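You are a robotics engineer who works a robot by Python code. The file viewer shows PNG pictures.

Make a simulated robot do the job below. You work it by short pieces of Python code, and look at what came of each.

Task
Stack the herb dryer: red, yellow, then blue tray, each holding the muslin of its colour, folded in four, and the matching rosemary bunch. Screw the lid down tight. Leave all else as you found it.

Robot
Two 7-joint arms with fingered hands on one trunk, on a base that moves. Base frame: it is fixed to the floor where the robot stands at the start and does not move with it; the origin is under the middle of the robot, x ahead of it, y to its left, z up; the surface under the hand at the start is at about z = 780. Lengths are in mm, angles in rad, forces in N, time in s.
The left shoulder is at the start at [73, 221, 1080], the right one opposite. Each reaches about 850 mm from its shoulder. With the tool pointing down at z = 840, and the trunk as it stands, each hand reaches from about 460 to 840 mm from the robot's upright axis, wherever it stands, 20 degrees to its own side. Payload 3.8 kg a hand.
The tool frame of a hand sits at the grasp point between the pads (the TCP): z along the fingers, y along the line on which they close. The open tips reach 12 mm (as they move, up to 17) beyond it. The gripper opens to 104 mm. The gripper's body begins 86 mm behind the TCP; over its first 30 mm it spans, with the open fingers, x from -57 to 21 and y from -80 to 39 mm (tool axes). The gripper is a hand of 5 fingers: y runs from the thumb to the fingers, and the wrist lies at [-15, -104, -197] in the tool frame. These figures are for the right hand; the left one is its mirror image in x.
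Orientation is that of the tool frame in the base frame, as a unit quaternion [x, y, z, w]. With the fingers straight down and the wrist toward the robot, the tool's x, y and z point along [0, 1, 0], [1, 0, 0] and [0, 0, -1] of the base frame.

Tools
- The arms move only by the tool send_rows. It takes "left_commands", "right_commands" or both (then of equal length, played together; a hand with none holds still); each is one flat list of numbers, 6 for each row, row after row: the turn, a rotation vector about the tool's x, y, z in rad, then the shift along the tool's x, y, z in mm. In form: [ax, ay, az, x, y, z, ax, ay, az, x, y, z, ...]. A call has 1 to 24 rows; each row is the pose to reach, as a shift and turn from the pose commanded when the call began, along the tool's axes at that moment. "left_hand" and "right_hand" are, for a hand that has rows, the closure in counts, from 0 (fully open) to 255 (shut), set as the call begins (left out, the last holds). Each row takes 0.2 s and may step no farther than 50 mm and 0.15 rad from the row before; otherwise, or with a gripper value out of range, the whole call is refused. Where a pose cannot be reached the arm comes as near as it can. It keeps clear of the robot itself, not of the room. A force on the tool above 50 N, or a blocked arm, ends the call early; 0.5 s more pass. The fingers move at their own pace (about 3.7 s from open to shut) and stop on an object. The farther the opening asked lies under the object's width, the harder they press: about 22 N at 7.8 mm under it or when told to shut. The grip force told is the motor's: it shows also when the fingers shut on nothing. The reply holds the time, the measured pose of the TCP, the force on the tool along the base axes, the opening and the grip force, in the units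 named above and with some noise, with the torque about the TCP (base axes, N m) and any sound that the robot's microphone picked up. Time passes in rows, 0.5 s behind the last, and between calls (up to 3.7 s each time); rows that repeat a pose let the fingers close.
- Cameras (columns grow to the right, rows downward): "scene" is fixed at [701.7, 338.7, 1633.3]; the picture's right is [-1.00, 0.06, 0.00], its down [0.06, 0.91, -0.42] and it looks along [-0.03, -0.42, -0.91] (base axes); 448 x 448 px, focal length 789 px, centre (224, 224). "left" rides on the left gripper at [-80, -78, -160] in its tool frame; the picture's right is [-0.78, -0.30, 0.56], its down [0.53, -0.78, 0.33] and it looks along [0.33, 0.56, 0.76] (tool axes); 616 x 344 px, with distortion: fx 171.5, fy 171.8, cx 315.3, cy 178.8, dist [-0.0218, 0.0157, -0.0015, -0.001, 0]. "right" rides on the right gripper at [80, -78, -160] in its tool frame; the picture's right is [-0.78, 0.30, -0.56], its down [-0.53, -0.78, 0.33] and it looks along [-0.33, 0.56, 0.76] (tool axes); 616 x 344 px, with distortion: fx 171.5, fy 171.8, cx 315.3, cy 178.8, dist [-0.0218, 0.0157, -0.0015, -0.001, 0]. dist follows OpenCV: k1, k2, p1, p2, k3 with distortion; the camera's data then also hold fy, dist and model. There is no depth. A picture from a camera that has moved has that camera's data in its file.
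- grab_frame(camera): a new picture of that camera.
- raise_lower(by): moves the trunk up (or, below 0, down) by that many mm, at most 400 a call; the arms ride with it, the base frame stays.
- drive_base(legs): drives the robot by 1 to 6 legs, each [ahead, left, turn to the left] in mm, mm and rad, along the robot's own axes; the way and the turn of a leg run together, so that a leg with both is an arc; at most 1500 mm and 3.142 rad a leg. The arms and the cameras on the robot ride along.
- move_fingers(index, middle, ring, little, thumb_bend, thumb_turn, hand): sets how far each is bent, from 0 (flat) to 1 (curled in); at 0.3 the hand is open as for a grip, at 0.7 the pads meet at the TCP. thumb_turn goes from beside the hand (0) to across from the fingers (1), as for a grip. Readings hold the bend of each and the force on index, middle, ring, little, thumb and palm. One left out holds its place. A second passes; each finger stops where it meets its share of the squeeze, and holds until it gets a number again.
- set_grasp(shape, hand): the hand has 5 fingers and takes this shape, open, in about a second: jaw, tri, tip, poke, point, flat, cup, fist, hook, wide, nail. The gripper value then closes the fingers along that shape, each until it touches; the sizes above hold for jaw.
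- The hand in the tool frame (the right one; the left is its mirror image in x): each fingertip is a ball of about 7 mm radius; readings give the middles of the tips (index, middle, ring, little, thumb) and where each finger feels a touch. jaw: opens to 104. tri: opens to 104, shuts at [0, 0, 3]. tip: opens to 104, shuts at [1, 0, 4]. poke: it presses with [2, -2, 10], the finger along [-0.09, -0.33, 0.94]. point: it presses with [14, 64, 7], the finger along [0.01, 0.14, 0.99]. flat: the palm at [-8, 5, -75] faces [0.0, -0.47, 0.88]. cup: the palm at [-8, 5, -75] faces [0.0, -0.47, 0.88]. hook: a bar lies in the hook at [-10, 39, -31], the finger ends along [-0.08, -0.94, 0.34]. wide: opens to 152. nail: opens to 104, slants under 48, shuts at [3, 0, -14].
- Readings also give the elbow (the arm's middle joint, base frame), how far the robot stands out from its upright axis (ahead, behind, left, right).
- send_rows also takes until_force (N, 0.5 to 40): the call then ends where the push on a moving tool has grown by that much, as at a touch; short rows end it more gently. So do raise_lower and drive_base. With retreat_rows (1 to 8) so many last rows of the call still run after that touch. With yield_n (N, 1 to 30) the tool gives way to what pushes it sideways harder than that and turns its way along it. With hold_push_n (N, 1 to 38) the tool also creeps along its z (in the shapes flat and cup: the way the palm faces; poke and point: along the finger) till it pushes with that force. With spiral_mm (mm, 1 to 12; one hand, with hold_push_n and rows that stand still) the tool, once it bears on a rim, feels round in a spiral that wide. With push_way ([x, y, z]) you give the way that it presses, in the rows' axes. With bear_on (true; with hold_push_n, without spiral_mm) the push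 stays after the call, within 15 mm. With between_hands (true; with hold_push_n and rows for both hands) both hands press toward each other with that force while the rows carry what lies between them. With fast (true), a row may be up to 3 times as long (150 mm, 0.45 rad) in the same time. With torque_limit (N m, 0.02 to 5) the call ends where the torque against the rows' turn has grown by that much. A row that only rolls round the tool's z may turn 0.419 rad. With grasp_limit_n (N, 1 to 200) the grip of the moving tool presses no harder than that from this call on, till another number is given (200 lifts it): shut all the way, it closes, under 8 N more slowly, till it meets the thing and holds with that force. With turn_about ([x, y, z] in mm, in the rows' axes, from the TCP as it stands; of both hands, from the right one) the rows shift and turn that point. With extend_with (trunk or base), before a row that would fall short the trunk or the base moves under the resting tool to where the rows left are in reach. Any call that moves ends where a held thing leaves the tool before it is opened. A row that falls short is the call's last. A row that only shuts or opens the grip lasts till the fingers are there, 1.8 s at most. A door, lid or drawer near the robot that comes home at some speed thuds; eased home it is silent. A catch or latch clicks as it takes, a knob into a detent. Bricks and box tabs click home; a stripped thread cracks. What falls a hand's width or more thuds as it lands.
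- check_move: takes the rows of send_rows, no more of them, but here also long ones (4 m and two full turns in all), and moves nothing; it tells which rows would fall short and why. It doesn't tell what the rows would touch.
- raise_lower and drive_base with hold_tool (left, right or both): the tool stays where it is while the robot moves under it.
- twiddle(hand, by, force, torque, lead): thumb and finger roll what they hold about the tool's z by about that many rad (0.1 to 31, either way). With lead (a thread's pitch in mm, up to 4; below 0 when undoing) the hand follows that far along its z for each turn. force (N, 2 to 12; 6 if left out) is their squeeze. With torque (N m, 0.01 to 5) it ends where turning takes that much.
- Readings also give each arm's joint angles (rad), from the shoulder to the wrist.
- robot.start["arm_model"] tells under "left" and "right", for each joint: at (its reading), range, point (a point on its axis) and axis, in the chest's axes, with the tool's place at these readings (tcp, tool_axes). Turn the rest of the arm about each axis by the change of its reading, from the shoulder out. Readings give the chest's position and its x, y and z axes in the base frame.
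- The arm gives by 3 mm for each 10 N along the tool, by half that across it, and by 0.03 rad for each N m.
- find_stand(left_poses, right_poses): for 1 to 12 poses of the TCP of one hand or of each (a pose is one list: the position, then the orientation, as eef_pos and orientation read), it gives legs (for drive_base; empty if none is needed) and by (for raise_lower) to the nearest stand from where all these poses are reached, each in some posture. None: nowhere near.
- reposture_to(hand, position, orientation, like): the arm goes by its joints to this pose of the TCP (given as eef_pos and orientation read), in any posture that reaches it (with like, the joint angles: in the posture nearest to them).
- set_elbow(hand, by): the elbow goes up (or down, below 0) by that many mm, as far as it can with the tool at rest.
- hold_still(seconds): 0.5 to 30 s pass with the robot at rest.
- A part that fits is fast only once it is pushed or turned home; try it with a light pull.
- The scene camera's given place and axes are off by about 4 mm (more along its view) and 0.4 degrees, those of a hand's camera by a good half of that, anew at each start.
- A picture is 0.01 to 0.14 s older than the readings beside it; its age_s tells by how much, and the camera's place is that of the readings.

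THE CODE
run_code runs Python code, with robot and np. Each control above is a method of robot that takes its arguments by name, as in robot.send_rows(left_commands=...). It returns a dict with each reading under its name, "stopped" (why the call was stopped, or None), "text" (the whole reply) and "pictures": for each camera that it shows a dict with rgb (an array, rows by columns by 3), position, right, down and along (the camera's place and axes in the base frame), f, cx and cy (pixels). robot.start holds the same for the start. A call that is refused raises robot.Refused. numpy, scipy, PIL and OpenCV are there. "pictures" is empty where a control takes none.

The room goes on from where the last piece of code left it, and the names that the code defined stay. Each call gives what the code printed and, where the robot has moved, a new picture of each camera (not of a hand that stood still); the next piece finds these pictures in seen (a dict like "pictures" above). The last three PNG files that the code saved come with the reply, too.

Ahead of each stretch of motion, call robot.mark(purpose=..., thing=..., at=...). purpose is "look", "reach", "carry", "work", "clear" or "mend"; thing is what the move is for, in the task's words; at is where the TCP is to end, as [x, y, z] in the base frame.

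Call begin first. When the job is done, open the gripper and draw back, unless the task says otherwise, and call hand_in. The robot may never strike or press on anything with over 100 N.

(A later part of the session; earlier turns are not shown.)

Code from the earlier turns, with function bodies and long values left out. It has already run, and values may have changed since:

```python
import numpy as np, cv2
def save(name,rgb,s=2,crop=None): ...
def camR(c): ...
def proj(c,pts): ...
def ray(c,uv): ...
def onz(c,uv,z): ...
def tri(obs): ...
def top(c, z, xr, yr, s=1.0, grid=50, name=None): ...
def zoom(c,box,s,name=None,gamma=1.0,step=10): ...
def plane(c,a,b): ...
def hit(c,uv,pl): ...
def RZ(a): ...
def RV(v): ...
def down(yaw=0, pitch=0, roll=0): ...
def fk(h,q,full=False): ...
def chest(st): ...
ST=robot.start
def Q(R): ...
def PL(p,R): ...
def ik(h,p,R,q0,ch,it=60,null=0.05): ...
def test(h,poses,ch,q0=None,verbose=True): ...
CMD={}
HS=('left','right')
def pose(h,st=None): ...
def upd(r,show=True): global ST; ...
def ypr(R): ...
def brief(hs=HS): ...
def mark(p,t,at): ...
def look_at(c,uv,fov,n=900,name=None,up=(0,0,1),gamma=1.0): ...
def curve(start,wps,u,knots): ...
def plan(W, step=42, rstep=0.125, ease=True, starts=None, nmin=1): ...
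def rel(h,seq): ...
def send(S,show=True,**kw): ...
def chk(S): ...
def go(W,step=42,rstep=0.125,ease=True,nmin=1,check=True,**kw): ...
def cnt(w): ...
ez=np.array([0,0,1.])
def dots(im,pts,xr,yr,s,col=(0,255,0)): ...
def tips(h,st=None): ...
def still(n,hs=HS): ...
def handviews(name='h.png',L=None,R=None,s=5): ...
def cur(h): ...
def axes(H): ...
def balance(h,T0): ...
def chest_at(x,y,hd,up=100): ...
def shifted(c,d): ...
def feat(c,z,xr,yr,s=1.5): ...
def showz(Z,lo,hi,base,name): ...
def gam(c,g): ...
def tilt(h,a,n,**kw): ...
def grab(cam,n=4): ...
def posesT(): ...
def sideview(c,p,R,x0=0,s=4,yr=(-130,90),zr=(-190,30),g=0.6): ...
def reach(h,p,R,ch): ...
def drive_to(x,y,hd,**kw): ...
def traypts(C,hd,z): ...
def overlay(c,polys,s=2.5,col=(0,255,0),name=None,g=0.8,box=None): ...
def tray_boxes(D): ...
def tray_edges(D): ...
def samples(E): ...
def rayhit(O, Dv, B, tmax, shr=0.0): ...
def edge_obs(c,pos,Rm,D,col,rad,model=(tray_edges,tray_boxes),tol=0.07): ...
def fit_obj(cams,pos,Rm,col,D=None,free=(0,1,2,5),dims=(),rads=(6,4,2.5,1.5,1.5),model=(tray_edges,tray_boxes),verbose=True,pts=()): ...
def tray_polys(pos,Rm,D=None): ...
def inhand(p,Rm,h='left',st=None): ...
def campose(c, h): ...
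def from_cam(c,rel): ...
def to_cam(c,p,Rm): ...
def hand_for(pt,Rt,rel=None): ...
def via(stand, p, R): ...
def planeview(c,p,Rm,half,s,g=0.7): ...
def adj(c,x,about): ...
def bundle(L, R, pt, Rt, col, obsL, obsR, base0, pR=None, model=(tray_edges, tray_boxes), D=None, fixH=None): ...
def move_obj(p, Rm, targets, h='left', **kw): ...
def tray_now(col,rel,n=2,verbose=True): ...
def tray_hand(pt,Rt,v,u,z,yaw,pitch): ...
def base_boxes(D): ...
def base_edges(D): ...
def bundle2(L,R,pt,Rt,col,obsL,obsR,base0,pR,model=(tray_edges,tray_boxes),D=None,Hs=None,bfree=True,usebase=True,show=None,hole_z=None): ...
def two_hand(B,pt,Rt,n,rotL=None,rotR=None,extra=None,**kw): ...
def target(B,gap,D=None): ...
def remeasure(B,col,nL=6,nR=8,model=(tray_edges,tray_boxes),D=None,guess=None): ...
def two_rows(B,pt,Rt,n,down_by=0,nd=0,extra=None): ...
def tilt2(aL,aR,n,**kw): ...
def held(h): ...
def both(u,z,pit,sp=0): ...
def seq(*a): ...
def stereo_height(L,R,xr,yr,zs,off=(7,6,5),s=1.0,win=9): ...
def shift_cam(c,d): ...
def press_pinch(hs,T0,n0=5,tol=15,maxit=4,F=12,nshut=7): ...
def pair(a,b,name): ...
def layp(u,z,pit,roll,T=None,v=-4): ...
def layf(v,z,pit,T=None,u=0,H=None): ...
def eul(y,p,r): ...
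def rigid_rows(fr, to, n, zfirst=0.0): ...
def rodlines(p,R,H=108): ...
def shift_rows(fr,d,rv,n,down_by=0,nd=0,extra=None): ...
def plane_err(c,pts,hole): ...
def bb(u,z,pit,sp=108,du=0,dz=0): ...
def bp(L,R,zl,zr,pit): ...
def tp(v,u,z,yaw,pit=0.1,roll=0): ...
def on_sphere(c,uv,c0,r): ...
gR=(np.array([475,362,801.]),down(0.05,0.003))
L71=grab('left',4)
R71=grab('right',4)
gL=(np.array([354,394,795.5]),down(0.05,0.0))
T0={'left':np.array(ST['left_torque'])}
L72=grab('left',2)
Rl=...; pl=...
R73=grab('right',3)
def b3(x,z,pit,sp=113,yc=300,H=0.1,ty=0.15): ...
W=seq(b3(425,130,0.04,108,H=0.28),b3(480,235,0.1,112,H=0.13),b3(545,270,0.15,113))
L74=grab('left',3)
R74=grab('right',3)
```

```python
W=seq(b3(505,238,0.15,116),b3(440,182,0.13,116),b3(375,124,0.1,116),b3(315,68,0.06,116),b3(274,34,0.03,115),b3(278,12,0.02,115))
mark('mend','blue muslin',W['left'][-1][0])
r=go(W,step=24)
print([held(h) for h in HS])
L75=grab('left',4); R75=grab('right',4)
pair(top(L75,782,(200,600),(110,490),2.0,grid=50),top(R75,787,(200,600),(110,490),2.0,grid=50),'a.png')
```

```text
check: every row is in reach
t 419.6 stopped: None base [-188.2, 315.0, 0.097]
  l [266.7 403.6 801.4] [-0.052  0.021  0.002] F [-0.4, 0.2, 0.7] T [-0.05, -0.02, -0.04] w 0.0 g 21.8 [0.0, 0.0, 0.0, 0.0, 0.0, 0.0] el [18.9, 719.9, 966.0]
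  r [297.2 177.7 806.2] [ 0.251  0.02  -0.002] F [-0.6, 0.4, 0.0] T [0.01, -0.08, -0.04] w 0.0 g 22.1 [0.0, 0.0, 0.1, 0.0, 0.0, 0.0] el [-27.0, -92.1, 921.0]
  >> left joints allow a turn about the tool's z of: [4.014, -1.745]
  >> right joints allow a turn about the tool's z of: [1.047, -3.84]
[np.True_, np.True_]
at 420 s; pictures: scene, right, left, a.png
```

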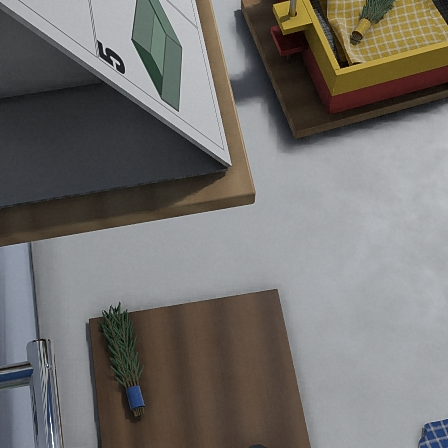

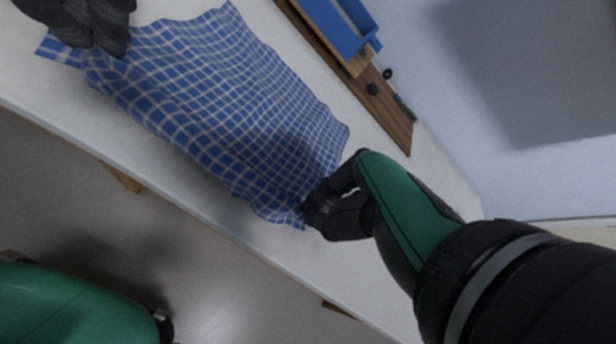

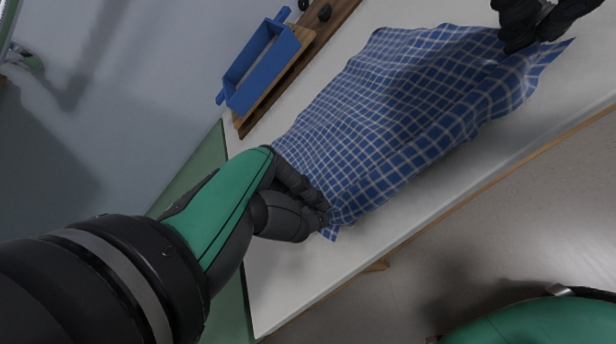

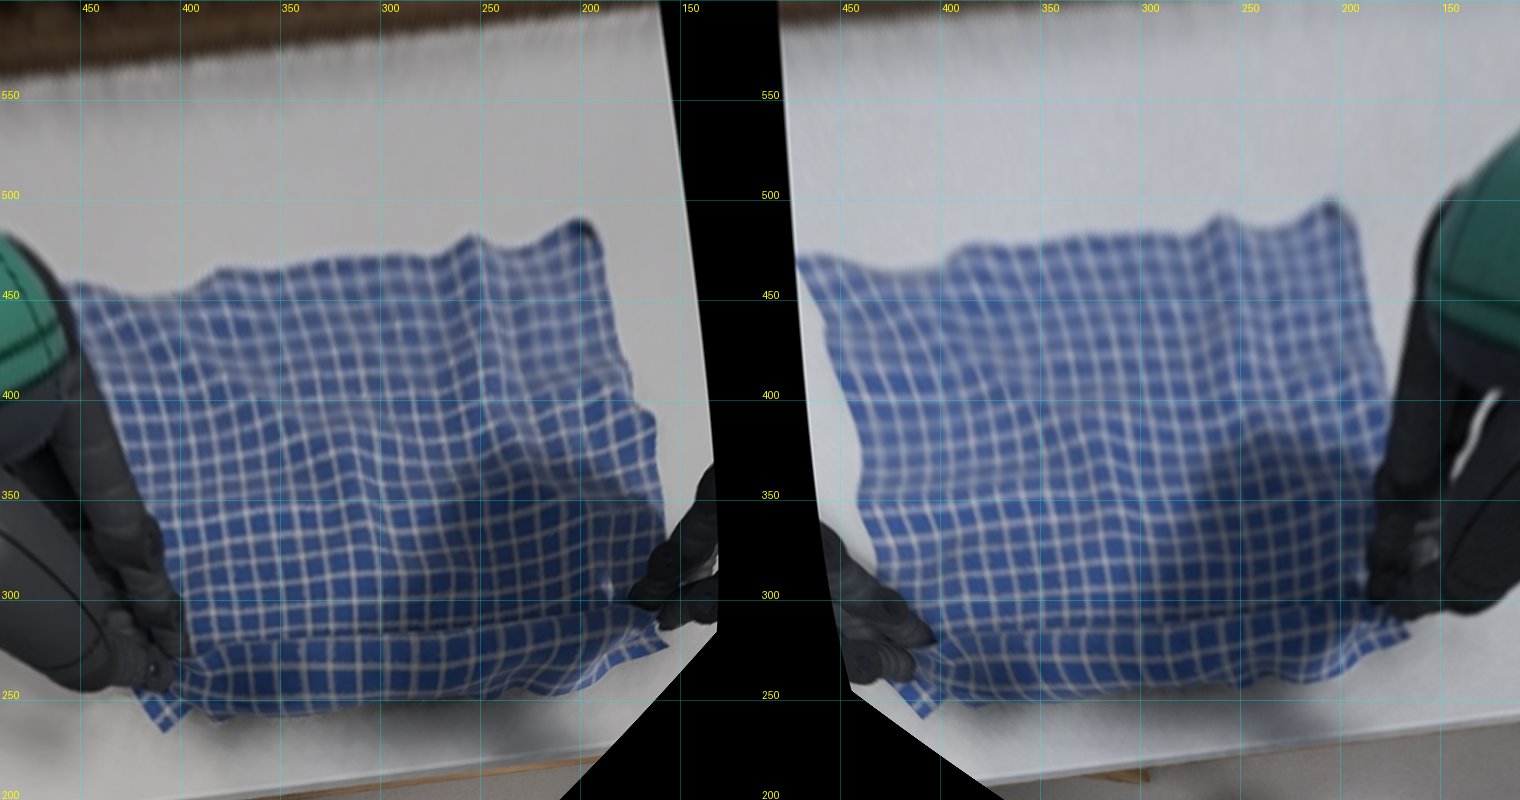

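```python
pl,Rl=pose('left'); pr,Rr=pose('right')
hv=b3(365,75,0.01,113,ty=0.12,yc=305)
W={'left':[(pl+ez*30,Rl),hv['left']],'right':[(pr+ez*30,Rr),hv['right']]}
S_=plan(W,step=30)
for h in S_: S_[h]=[(pose(h)[0]-ez*2,pose(h)[1])]*4+S_[h]
mark('reach','blue muslin',hv['left'][0])
r=send(S_,left_hand=cnt(33),right_hand=cnt(33))
L76=grab('left',6); R76=grab('right',6)
pair(top(L76,783,(200,530),(130,490),2.2,grid=50),top(R76,788,(200,530),(130,490),2.2,grid=50),'a.png')
```

```text
t 422.2 stopped: None base [-188.2, 315.0, 0.097]
  l [354.1 414.1 865.7] [-0.017  0.011  0.003] F [-0.3, 0.7, 0.5] T [-0.08, -0.01, -0.06] w 33.2 g 0.0 [0.1, 0.0, 0.0, 0.0, 0.0, 0.0] el [64.1, 694.7, 994.9]
  r [383.3 194.6 870.4] [0.227 0.01  0.   ] F [-0.7, 0.0, 0.2] T [0.01, -0.09, -0.03] w 34.5 g 0.1 [0.0, 0.0, 0.0, 0.0, 0.0, 0.0] el [58.1, -41.8, 930.0]
  >> left joints allow a turn about the tool's z of: [2.793, -2.443]
  >> right joints allow a turn about the tool's z of: [0.873, -3.316]
at 422 s; pictures: scene, right, left, a.png
```

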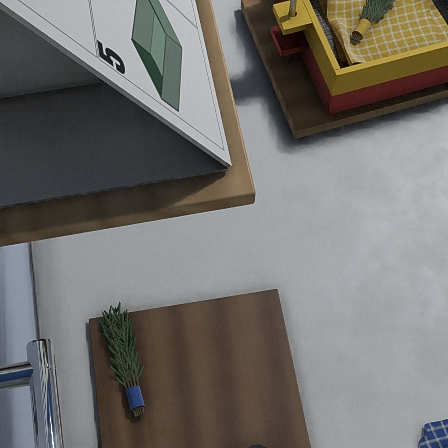

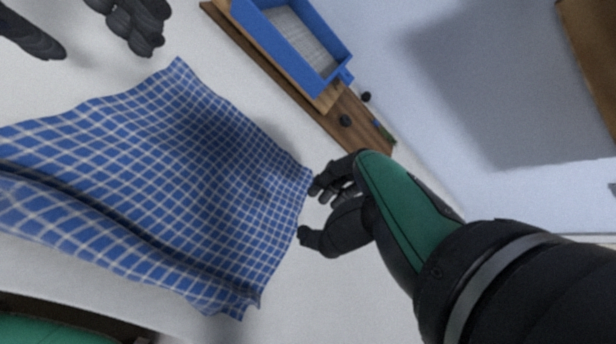

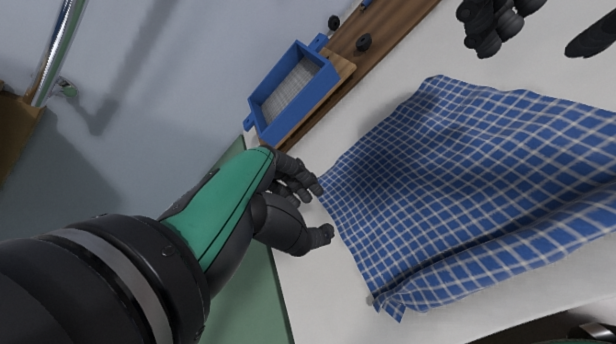

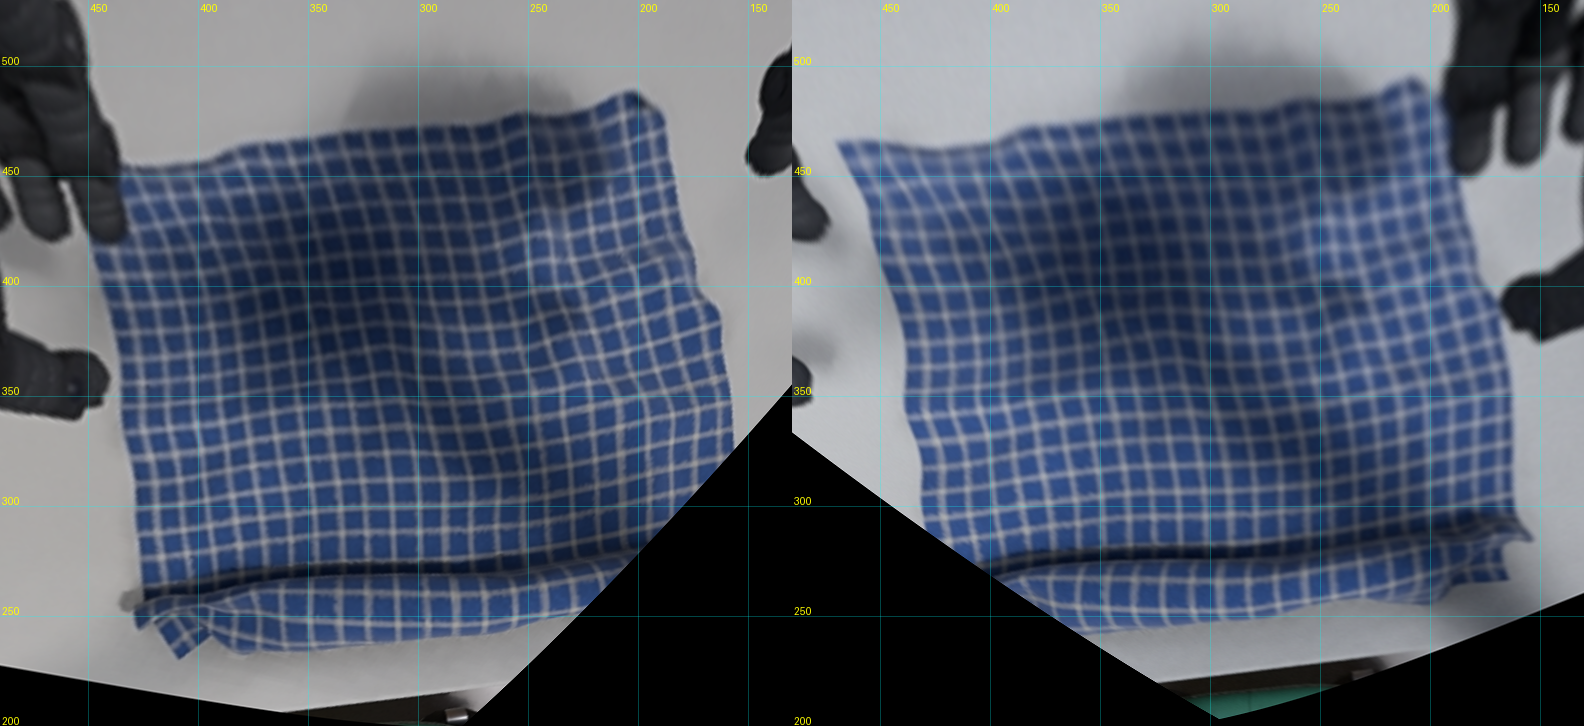

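```python
L76=grab('left',10); R76=grab('right',10)
zoom(L76,(305,150,455,335),7,'a.png',gamma=0.8); zoom(R76,(190,140,330,330),7,'b.png',gamma=0.8)
top(L76,783,(215,505),(150,480),4.2,grid=50,name='c.png')
```

```text
at 422 s; pictures: a.png, b.png, c.png
```

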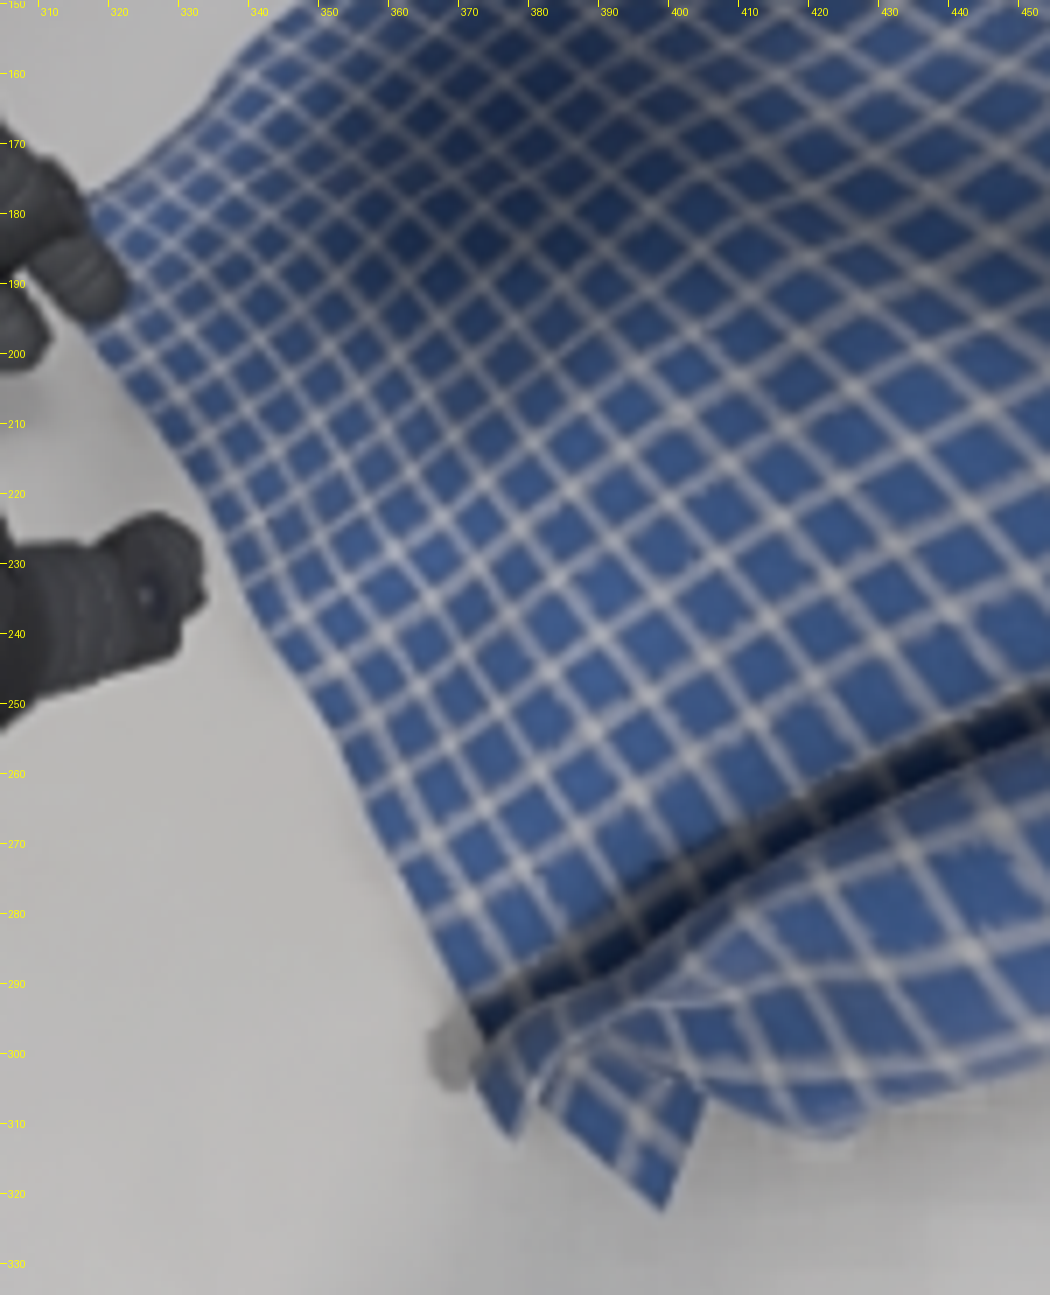

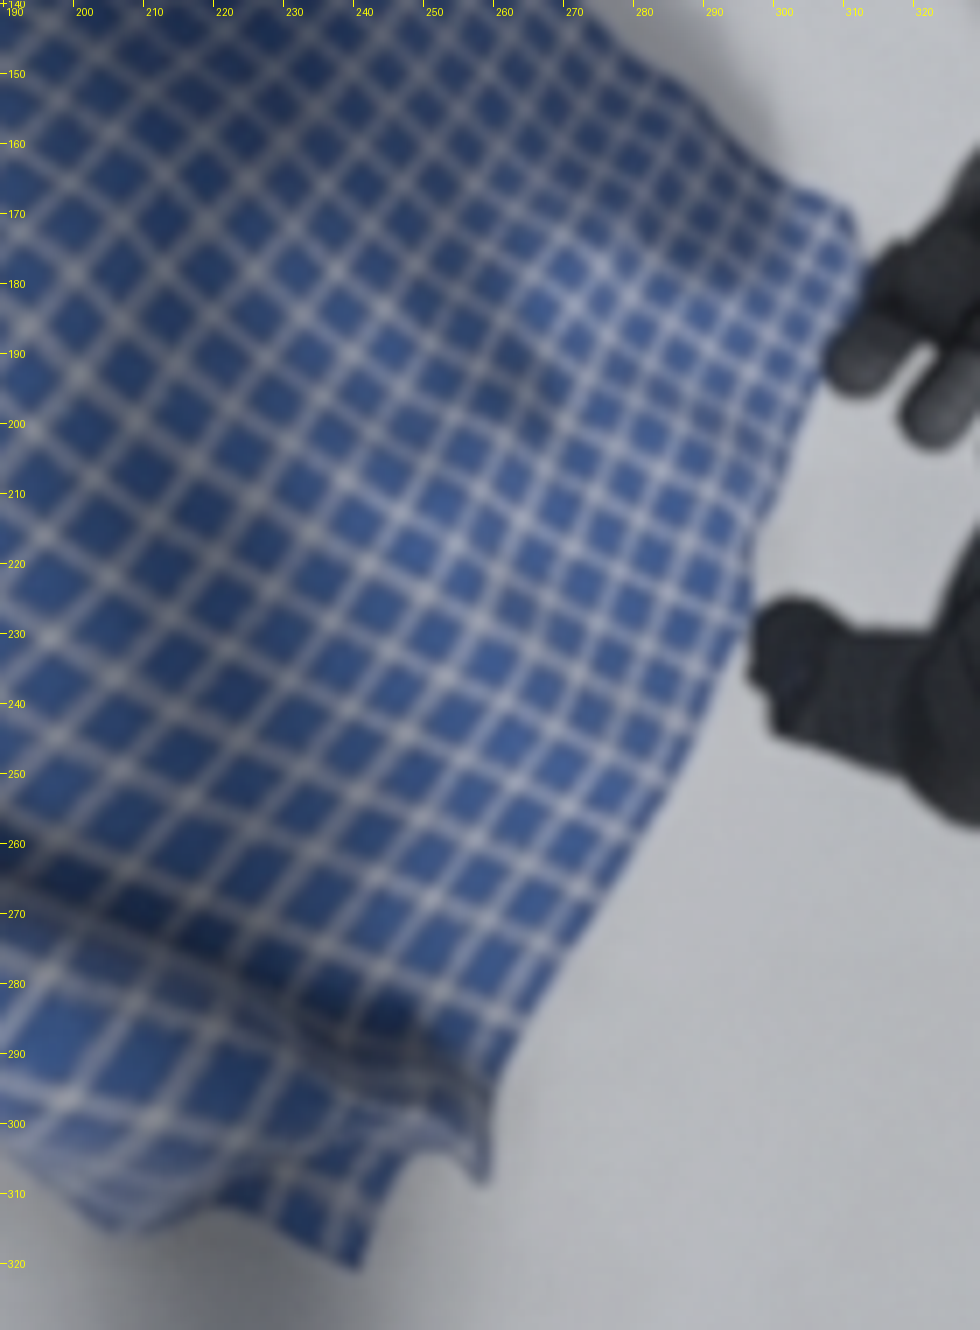

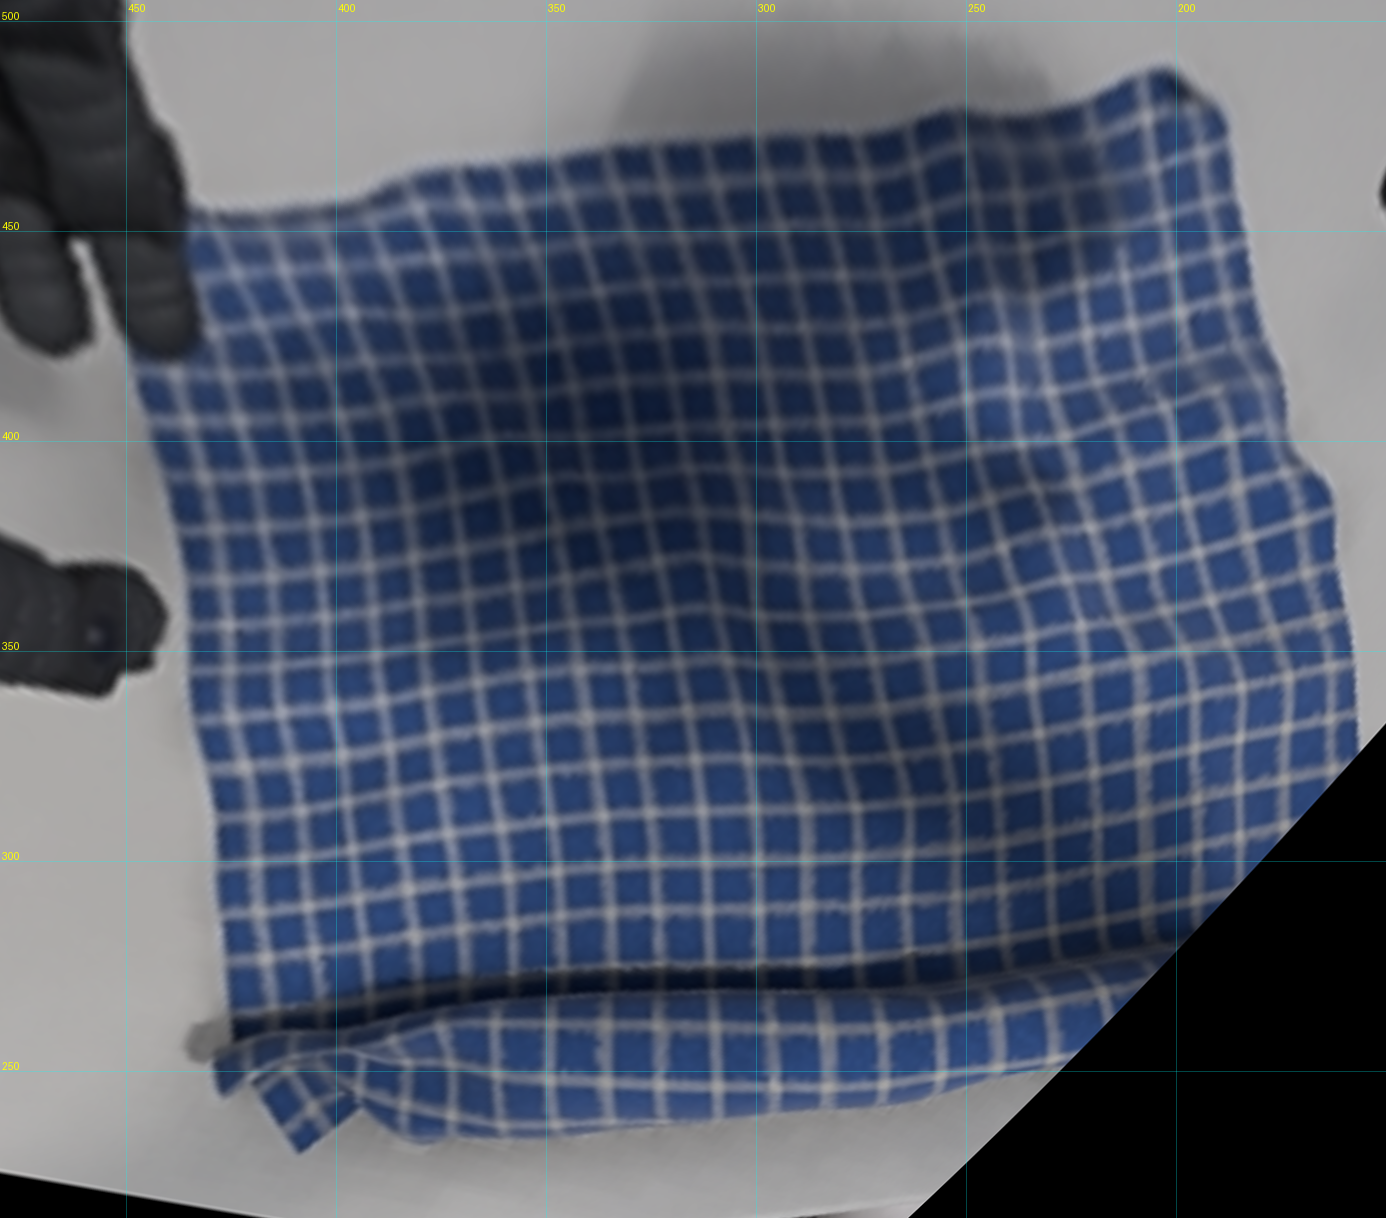

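```python
gL=(np.array([340,409,795.]),down(0.02,-0.004)); gR=(np.array([376,193,801.]),down(0.27,0.003))
mark('reach','blue muslin',gL[0])
r=go({'left':[(gL[0]+ez*22,gL[1]),gL],'right':[(gR[0]+ez*22,gR[1]),gR]},step=26)
T0={h:np.array(ST[h+'_torque']) for h in HS}
okp=press_pinch(HS,T0,n0=6,nshut=8); print(ST['left_fingertips'],ST['right_fingertips'])
if okp:
    pl,Rl=pose('left'); pr,Rr=pose('right'); BL0,BR0=pl.copy(),pr.copy()
    mark('work','blue muslin',pl+ez*45)
    r=send({'left':[(pl+ez*d,Rl) for d in (5,14,28,48)],'right':[(pr+ez*d,Rr) for d in (5,14,28,48)]})
    print([held(h) for h in HS],ST['left_fingertips'],ST['right_fingertips'])
    if all(held(h) for h in HS):
        W=seq(b3(352,110,0.03,110,yc=304,ty=0.12),b3(325,160,0.06,111,yc=304,ty=0.12),b3(285,178,0.08,111,yc=304,ty=0.12))
        r=go(W,step=22); print([held(h) for h in HS])
L77=grab('left',3); R77=grab('right',3)
pair(zoom(R77,(0,0,340,300),2.3),zoom(L77,(270,0,616,300),2.3),'a.png')
```

```text
check: every row is in reach
t 423.6 stopped: None base [-188.2, 315.0, 0.097]
  l [339.8 408.9 794.6] [ 0.02  -0.003  0.003] F [-0.2, 0.6, 1.0] T [-0.06, 0.04, -0.06] w 33.2 g 0.0 [0.1, 0.0, 0.0, 0.0, 0.0, 0.0] el [47.1, 690.2, 967.0]
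  r [376.1 192.9 800.6] [ 0.264  0.008 -0.001] F [-0.4, 0.4, 0.1] T [-0.04, -0.05, -0.04] w 34.5 g 0.1 [0.0, 0.1, 0.0, 0.0, 0.0, 0.0] el [29.0, -48.0, 913.8]
  >> left joints allow a turn about the tool's z of: [2.967, -2.269]
  >> right joints allow a turn about the tool's z of: [1.745, -3.316]
bal {'left': -6.1, 'right': 15.3} Fz {'left': 9.8, 'right': 9.8} pitch {'left': -0.003, 'right': 0.019} z {'left': np.float64(788.2), 'right': np.float64(795.0)}
t 427.5 stopped: stopped in row 8 (right hand): the force on the tool passed its limit at 72 N (the readings are from after the stop); the commanded pose is now the measured one base [-186.7, 317.0, 0.101]
  l [342.2 407.9 788. ] [ 0.02   0.013 -0.007] F [0.0, 0.9, 4.3] T [-0.04, 0.0, -0.03] w 5.2 g 22.2 [0.0, 0.0, 0.1, 0.1, 0.0, 0.1] el [43.8, 690.1, 961.9]
  r [378.3 193.5 794.5] [0.264 0.024 0.005] F [-0.2, -0.3, 2.6] T [0.02, -0.01, -0.01] w 5.1 g 22.2 [0.1, 0.1, 0.0, 0.0, 0.0, 0.1] el [26.0, -47.9, 911.0]
  >> left joints allow a turn about the tool's z of: [2.793, -1.047]
  >> right joints allow a turn about the tool's z of: [1.92, -3.316]
  >> stops so far: 1, the hardest at 72 N
  >> stopped in row 8 (right hand): the force on the tool passed its limit at 72 N (the readings are from after the stop); the commanded pose is now the measured one
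[[-6.0, 9.6, 3.2], [10.5, 6.5, 1.7], [28.0, 5.2, 1.1], [42.0, 7.0, -12.4], [-0.6, -1.7, -1.8]] [[5.4, 9.3, 3.3], [-11.5, 5.2, 2.3], [-28.1, 5.1, 0.8], [-41.5, 7.0, -11.2], [-0.5, 3.4, -3.0]]
t 428.6 stopped: stopped in row 4 (right hand): the held thing left the tool; the commanded pose is now the measured one base [-186.8, 317.0, 0.101]
  l [341.8 408.3 814.9] [ 0.02   0.01  -0.004] F [-0.4, 0.5, 0.7] T [-0.05, 0.0, -0.07] w 2.1 g 21.7 [0.0, 0.1, 0.0, 0.0, 0.0, 0.1] el [49.1, 691.0, 970.0]
  r [378.4 193.1 822.6] [0.264 0.021 0.006] F [-0.2, 0.2, 0.1] T [-0.01, -0.03, -0.03] w 0.0 g 11.7 [0.1, 0.0, 0.0, 0.1, 0.1, 0.1] el [33.8, -49.0, 918.1]
  >> left joints allow a turn about the tool's z of: [3.491, -2.269]
  >> right joints allow a turn about the tool's z of: [1.222, -3.316]
  >> stops so far: 1, the hardest at 72 N
  >> stopped in row 4 (right hand): the held thing left the tool; the commanded pose is now the measured one
[np.True_, False] [[-5.3, 9.3, 3.5], [11.6, 5.6, 3.3], [28.2, 2.9, 0.6], [41.9, 4.7, -11.2], [1.3, -0.7, -0.8]] [[6.4, 7.1, 4.7], [-10.4, 5.1, 3.6], [-27.9, 0.9, 0.3], [-42.4, 3.6, -12.2], [-0.3, -3.9, 2.9]]
at 429 s; hardest force stop 72 N; pictures: scene, right, left, a.png
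```

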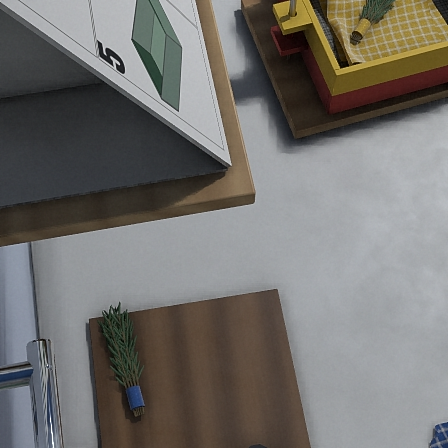

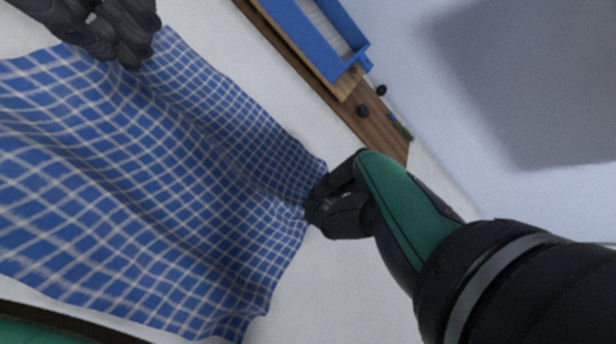

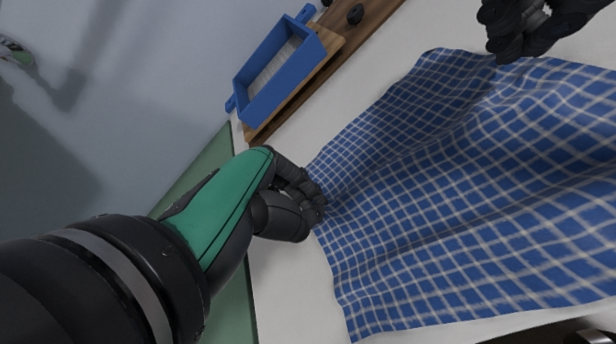

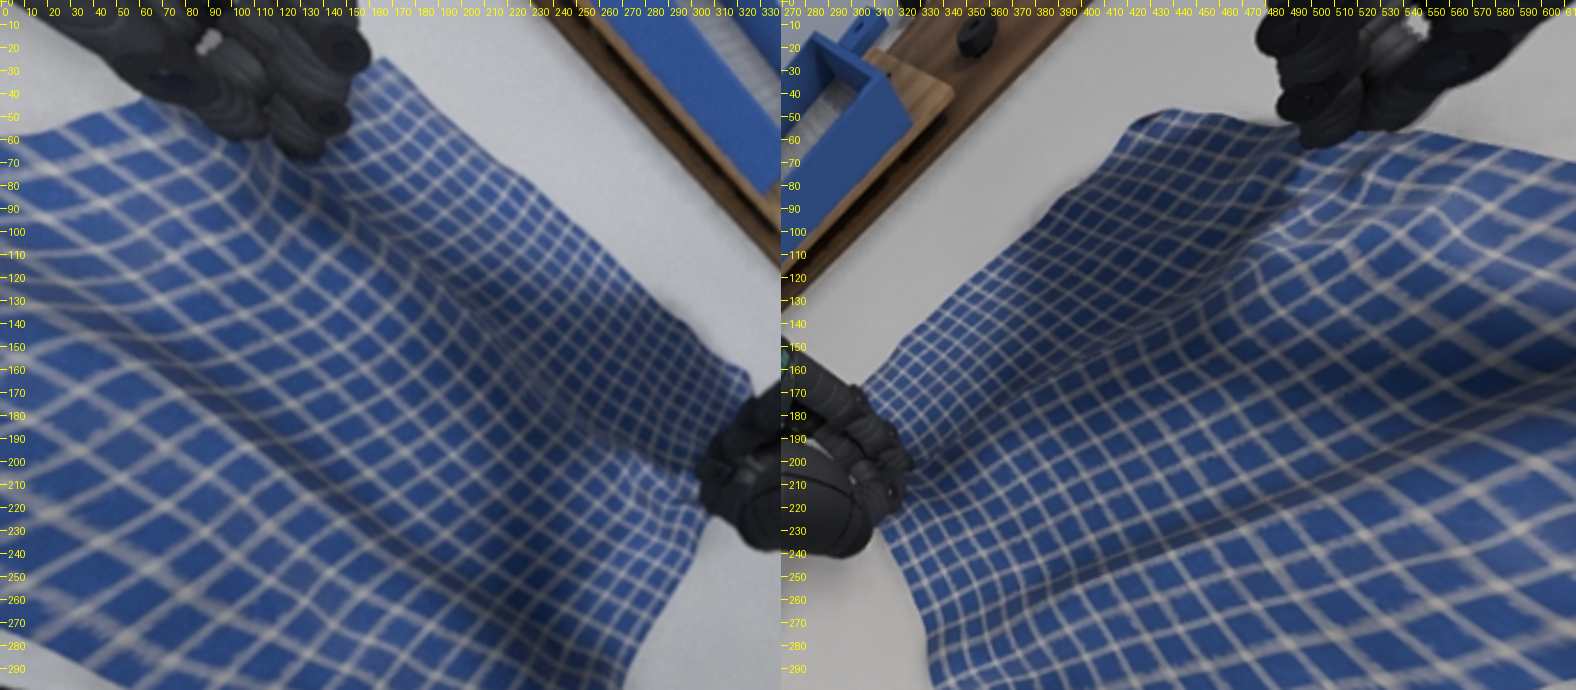

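```python
print(r['text'])
L78=grab('left',8); R78=grab('right',10)
pair(top(L78,785,(200,530),(130,490),2.2,grid=50),top(R78,790,(200,530),(130,490),2.2,grid=50),'a.png')
zoom(R78,(200,140,350,344),6,'b.png',gamma=0.75)
```

```text
clock: 428.6
left_eef_pos: [341.8, 408.3, 814.9]
left_orientation: [0.7, 0.714, 0.002, 0.005]
left_wrist_force: [-0.4, 0.5, 0.7]
left_torque: [-0.05, 0.0, -0.07]
left_grip_width: 2.1
left_finger_force: 21.7
left_shape: jaw
left_bend: [0.68, 0.71, 0.71, 0.71, 0.7, 1.0]
left_finger forces: [0.0, 0.1, 0.0, 0.0, 0.0, 0.1]
left_fingertips: [[-5.3, 9.3, 3.5], [11.6, 5.6, 3.3], [28.2, 2.9, 0.6], [41.9, 4.7, -11.2], [1.3, -0.7, -0.8]]
left_joint angles: [1.054, 0.546, -1.148, 1.861, 0.459, -1.41, 1.061]
left_elbow: [49.1, 691.0, 970.0]
right_eef_pos: [378.4, 193.1, 822.6]
right_orientation: [0.608, 0.794, 0.01, 0.004]
right_wrist_force: [-0.2, 0.2, 0.1]
right_torque: [-0.01, -0.03, -0.03]
right_grip_width: 0.0
right_finger_force: 11.7
right_shape: jaw
right_bend: [0.68, 0.7, 0.71, 0.71, 0.7, 1.0]
right_finger forces: [0.1, 0.0, 0.0, 0.1, 0.1, 0.1]
right_fingertips: [[6.4, 7.1, 4.7], [-10.4, 5.1, 3.6], [-27.9, 0.9, 0.3], [-42.4, 3.6, -12.2], [-0.3, -3.9, 2.9]]
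right_joint angles: [0.6, 0.642, -0.494, 1.932, 0.517, -1.344, 0.468]
right_elbow: [33.8, -49.0, 918.1]
left joints allow a turn about the tool's z of: [3.491, -2.269]
right joints allow a turn about the tool's z of: [1.222, -3.316]
trunk travel left (down, up): [-206.0, 250.0]
robot x, y, heading: [-186.8, 317.0, 0.101]
stands out: [590.0, 390.0, 420.0, 460.0]
chest position: [-167.1, 318.1, 1132.8]
chest axes: [[0.9818, 0.0958, -0.1641], [-0.0972, 0.9953, 0.0], [0.1633, 0.0159, 0.9864]]
stops so far: 1, the hardest at 72 N
stopped in row 4 (right hand): the held thing left the tool; the commanded pose is now the measured one
at 429 s; pictures: a.png, b.png
```

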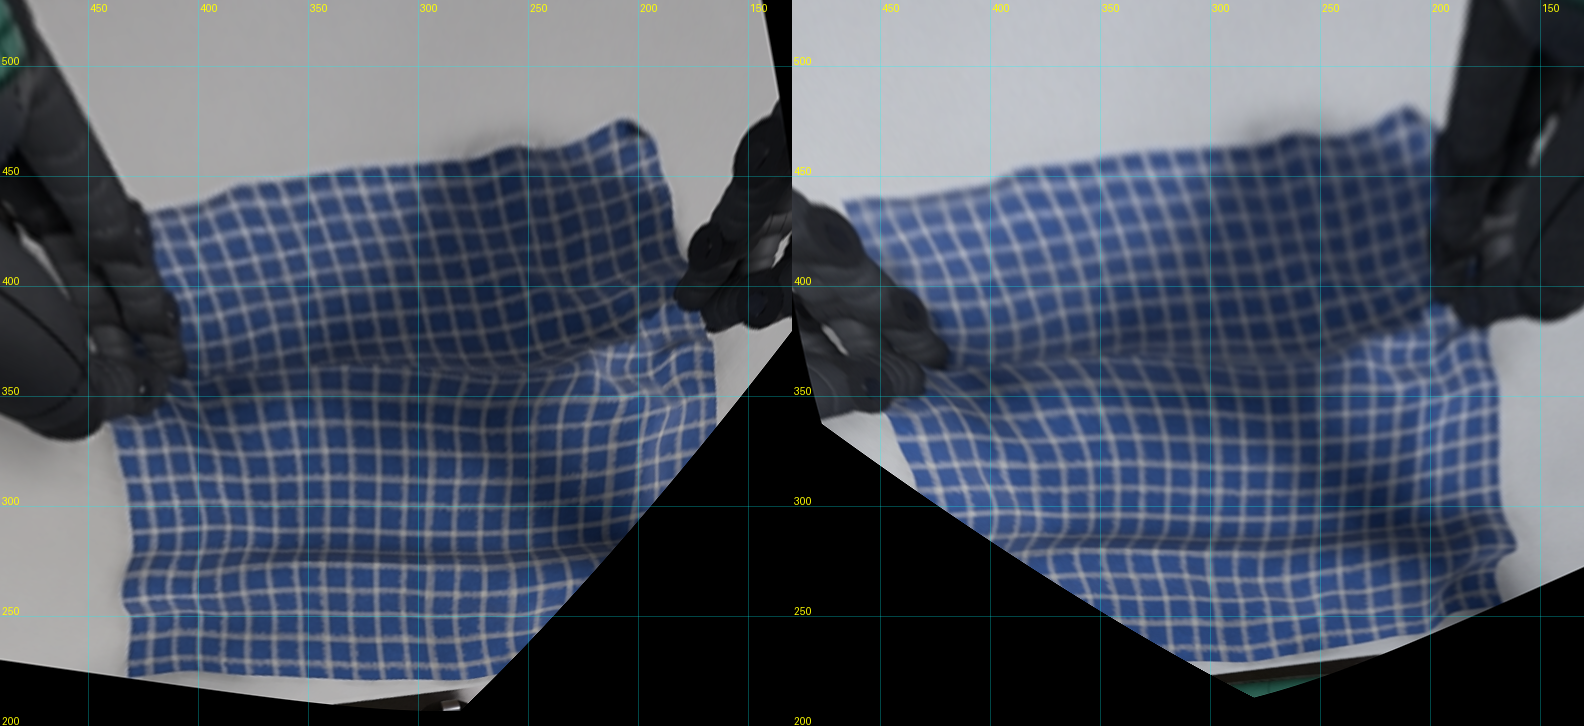

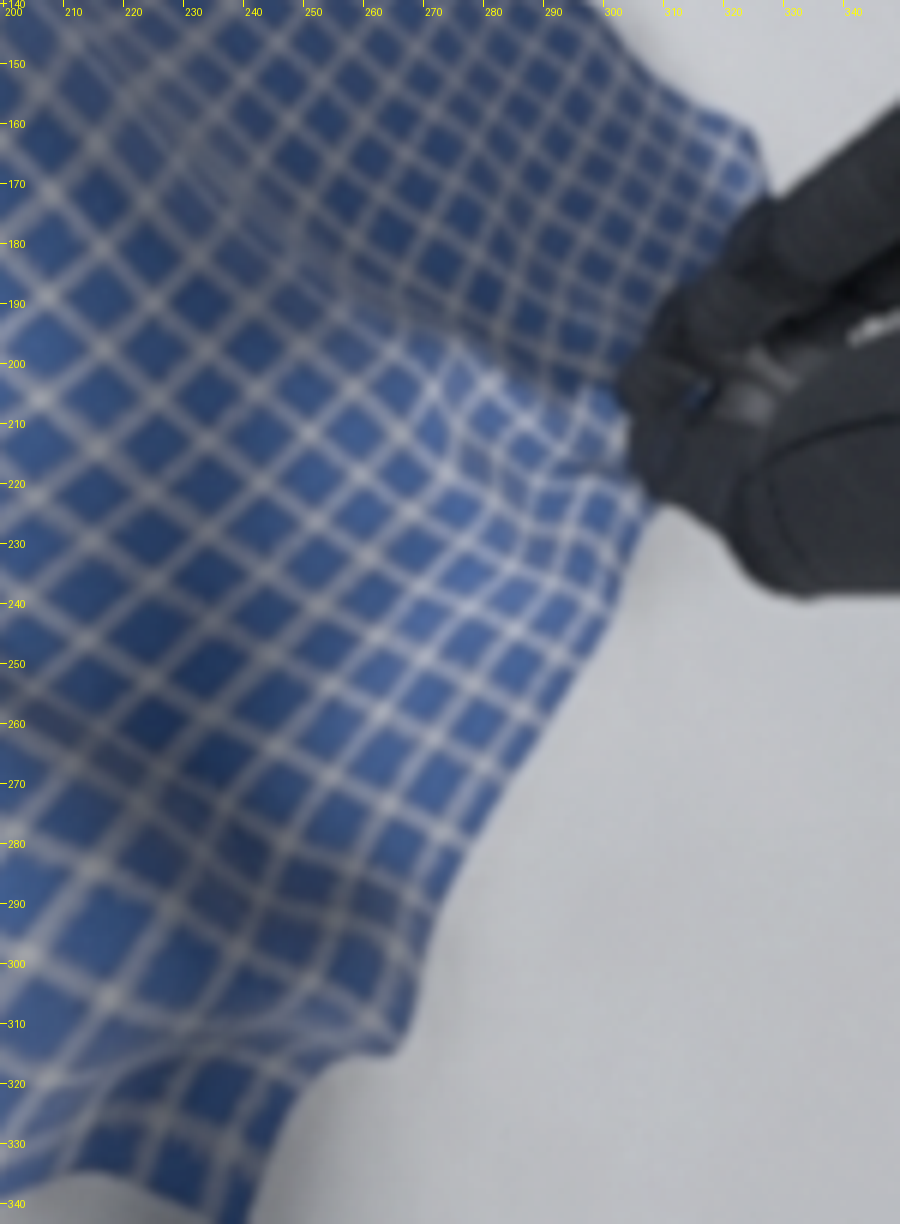

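```python
pr,Rr=pose('right')
gR=(np.array([378,196,801.]),down(0.27,0.012))
mark('mend','blue muslin',gR[0])
S_=plan({'right':[(pr+[0,1,-3],gR[1]),(gR[0]+ez*12,gR[1]),gR]},step=10,nmin=7)
r=send(S_,right_hand=cnt(34))
T0={'right':np.array(ST['right_torque'])}
def press_only(hs,T0,F=10,n0=5,target=-4,tol=9,maxit=4):
    def call(a,n,**kw):
        r=robot.send_rows(**{h+'_commands':[-a.get(h,0),0,0,0,0,0]*n for h in hs},hold_push_n=F,**kw); upd(r,False)
        for h in hs: CMD.pop(h,None)
        if r['stopped']: print('STOP',r['stopped'])
        return r
    r=call({},n0); stepz={h:0.009 for h in hs}; last={h:0 for h in hs}
    for it in range(maxit+1):
        if r['stopped']: return None
        b={h:balance(h,T0[h]) for h in hs}; Fz={h:ST[h+'_wrist_force'][2] for h in hs}
        print('bal',b,'Fz',Fz,'pitch',{h:round(float(ypr(pose(h)[1])[1]),3) for h in hs},'z',{h:float(pose(h)[0][2]) for h in hs})
        if min(Fz.values())<0.6*F: r=call({},3); continue
        a={}
        for h in hs:
            if abs(b[h])>20:
                if last[h]*b[h]<0: stepz[h]*=0.5
                a[h]=np.sign(b[h])*stepz[h]
            else: a[h]=(b[h]-target)*0.00025
            last[h]=b[h]
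        if max(abs(x-target) for x in b.values())<=tol: return call,a
        if it<maxit: r=call(a,2)
    return None
o=press_only(('right',),T0,n0=6)
if o:
    r=o[0](o[1],7,right_hand=255); brief(); print(ST['right_fingertips'])
    if r['stopped'] is None:
        pr,Rr=pose('right'); r=send({'right':[(pr+ez*d,Rr) for d in (5,13,22,30)]}); print([held(h) for h in HS],ST['right_fingertips'],ST['left_fingertips'])
L79=grab('left',3); R79=grab('right',3)
```

```text
t 430.9 stopped: None base [-186.8, 317.0, 0.101]
  r [377.9 196.2 800.3] [ 0.271  0.015 -0.004] F [-0.3, 0.1, 0.4] T [-0.01, 0.0, -0.02] w 31.7 g 0.2 [0.0, 0.1, 0.0, 0.1, 0.0, 0.0] el [29.8, -46.0, 913.0]
  >> right joints allow a turn about the tool's z of: [1.92, -3.316]
  >> stops so far: 1, the hardest at 72 N
bal {'right': -18.8} Fz {'right': 9.6} pitch {'right': 0.01} z {'right': 795.5}
bal {'right': 19.6} Fz {'right': 8.2} pitch {'right': 0.017} z {'right': 795.1}
bal {'right': 8.9} Fz {'right': 11.4} pitch {'right': 0.024} z {'right': 795.5}
bal {'right': 10.0} Fz {'right': 10.2} pitch {'right': 0.022} z {'right': 795.5}
bal {'right': 0.9} Fz {'right': 8.9} pitch {'right': 0.029} z {'right': 795.4}
t 437.5 stopped: None base [-186.8, 317.0, 0.101]
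  l [341.1 407.9 815.1] [ 0.02   0.01  -0.004] F [-0.2, 0.6, 0.9] T [-0.06, 0.04, -0.06] w 2.1 g 22.4 [0.1, 0.0, 0.1, 0.0, 0.0, 0.0] el [49.1, 691.0, 970.0]
  r [378.9 195.9 794.4] [0.271 0.033 0.003] F [-0.5, -1.1, 11.1] T [0.06, -0.16, -0.02] w 9.8 g 22.6 [1.8, 0.1, 0.0, 0.1, 0.0, 0.0] el [24.9, -47.2, 910.0]
  >> right joints allow a turn about the tool's z of: [1.92, -3.316]
  >> stops so far: 1, the hardest at 72 N
[[6.5, 10.8, 2.9], [-10.5, 9.8, 2.4], [-27.7, 8.1, 1.0], [-42.8, 10.1, -12.3], [2.0, -1.9, -0.9]]
t 438.9 stopped: None base [-186.8, 317.0, 0.101]
  r [378.6 196.1 818.4] [0.274 0.023 0.003] F [-0.1, 0.0, -0.3] T [0.02, -0.04, -0.01] w 6.6 g 21.8 [0.0, 0.0, 0.1, 0.0, 0.1, 0.0] el [34.0, -46.9, 916.0]
  >> right joints allow a turn about the tool's z of: [1.222, -3.316]
  >> stops so far: 1, the hardest at 72 N
[np.True_, np.True_] [[5.7, 12.1, 3.9], [-10.6, 9.6, 3.7], [-27.7, 5.9, 1.0], [-41.7, 7.7, -11.4], [2.0, -1.9, -0.9]] [[-5.3, 9.3, 3.5], [11.6, 5.6, 3.3], [28.2, 2.9, 0.6], [42.2, 4.1, -12.4], [1.3, -0.7, -0.8]]
at 439 s; pictures: scene, right
```

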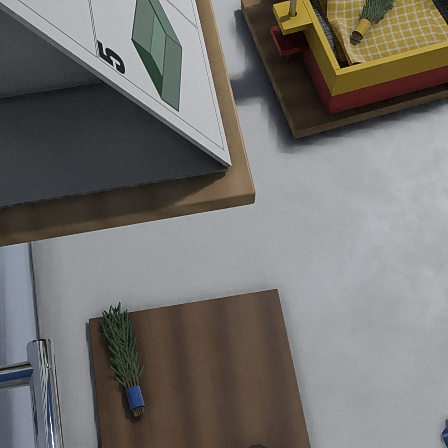

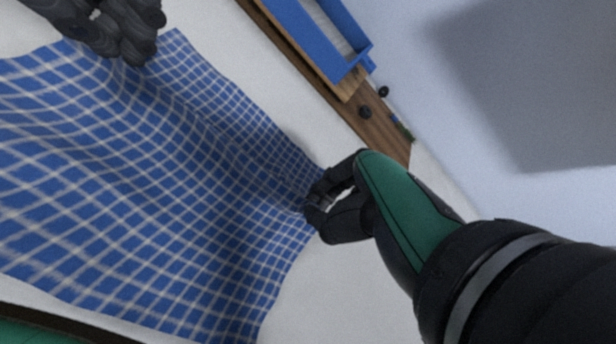

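```python
brief()
cs=grab('scene'); cl=grab('left'); cr=grab('right')
top(cs,782,(150,650),(50,560),1.6,50,'a.png')
zoom(cl,(0,0,616,344),2,'b.png',0.8,50); zoom(cr,(0,0,616,344),2,'c.png',0.8,50)
print(held('left'),held('right'))
```

```text
t 438.9 stopped: None base [-186.8, 317.0, 0.101]
  l [342.  408.1 815.3] [ 0.02   0.008 -0.006] F [-0.4, 0.4, 1.0] T [-0.04, 0.02, -0.05] w 2.1 g 22.2 [0.1, 0.0, 0.0, 0.1, 0.1, 0.0] el [49.1, 691.0, 970.0]
  r [378.6 196.1 818.4] [0.274 0.023 0.003] F [-0.1, 0.0, -0.3] T [0.02, -0.04, -0.01] w 6.6 g 21.8 [0.0, 0.0, 0.1, 0.0, 0.1, 0.0] el [34.0, -46.9, 916.0]
  >> right joints allow a turn about the tool's z of: [1.222, -3.316]
  >> stops so far: 1, the hardest at 72 N
True True
at 439 s; pictures: a.png, b.png, c.png
```

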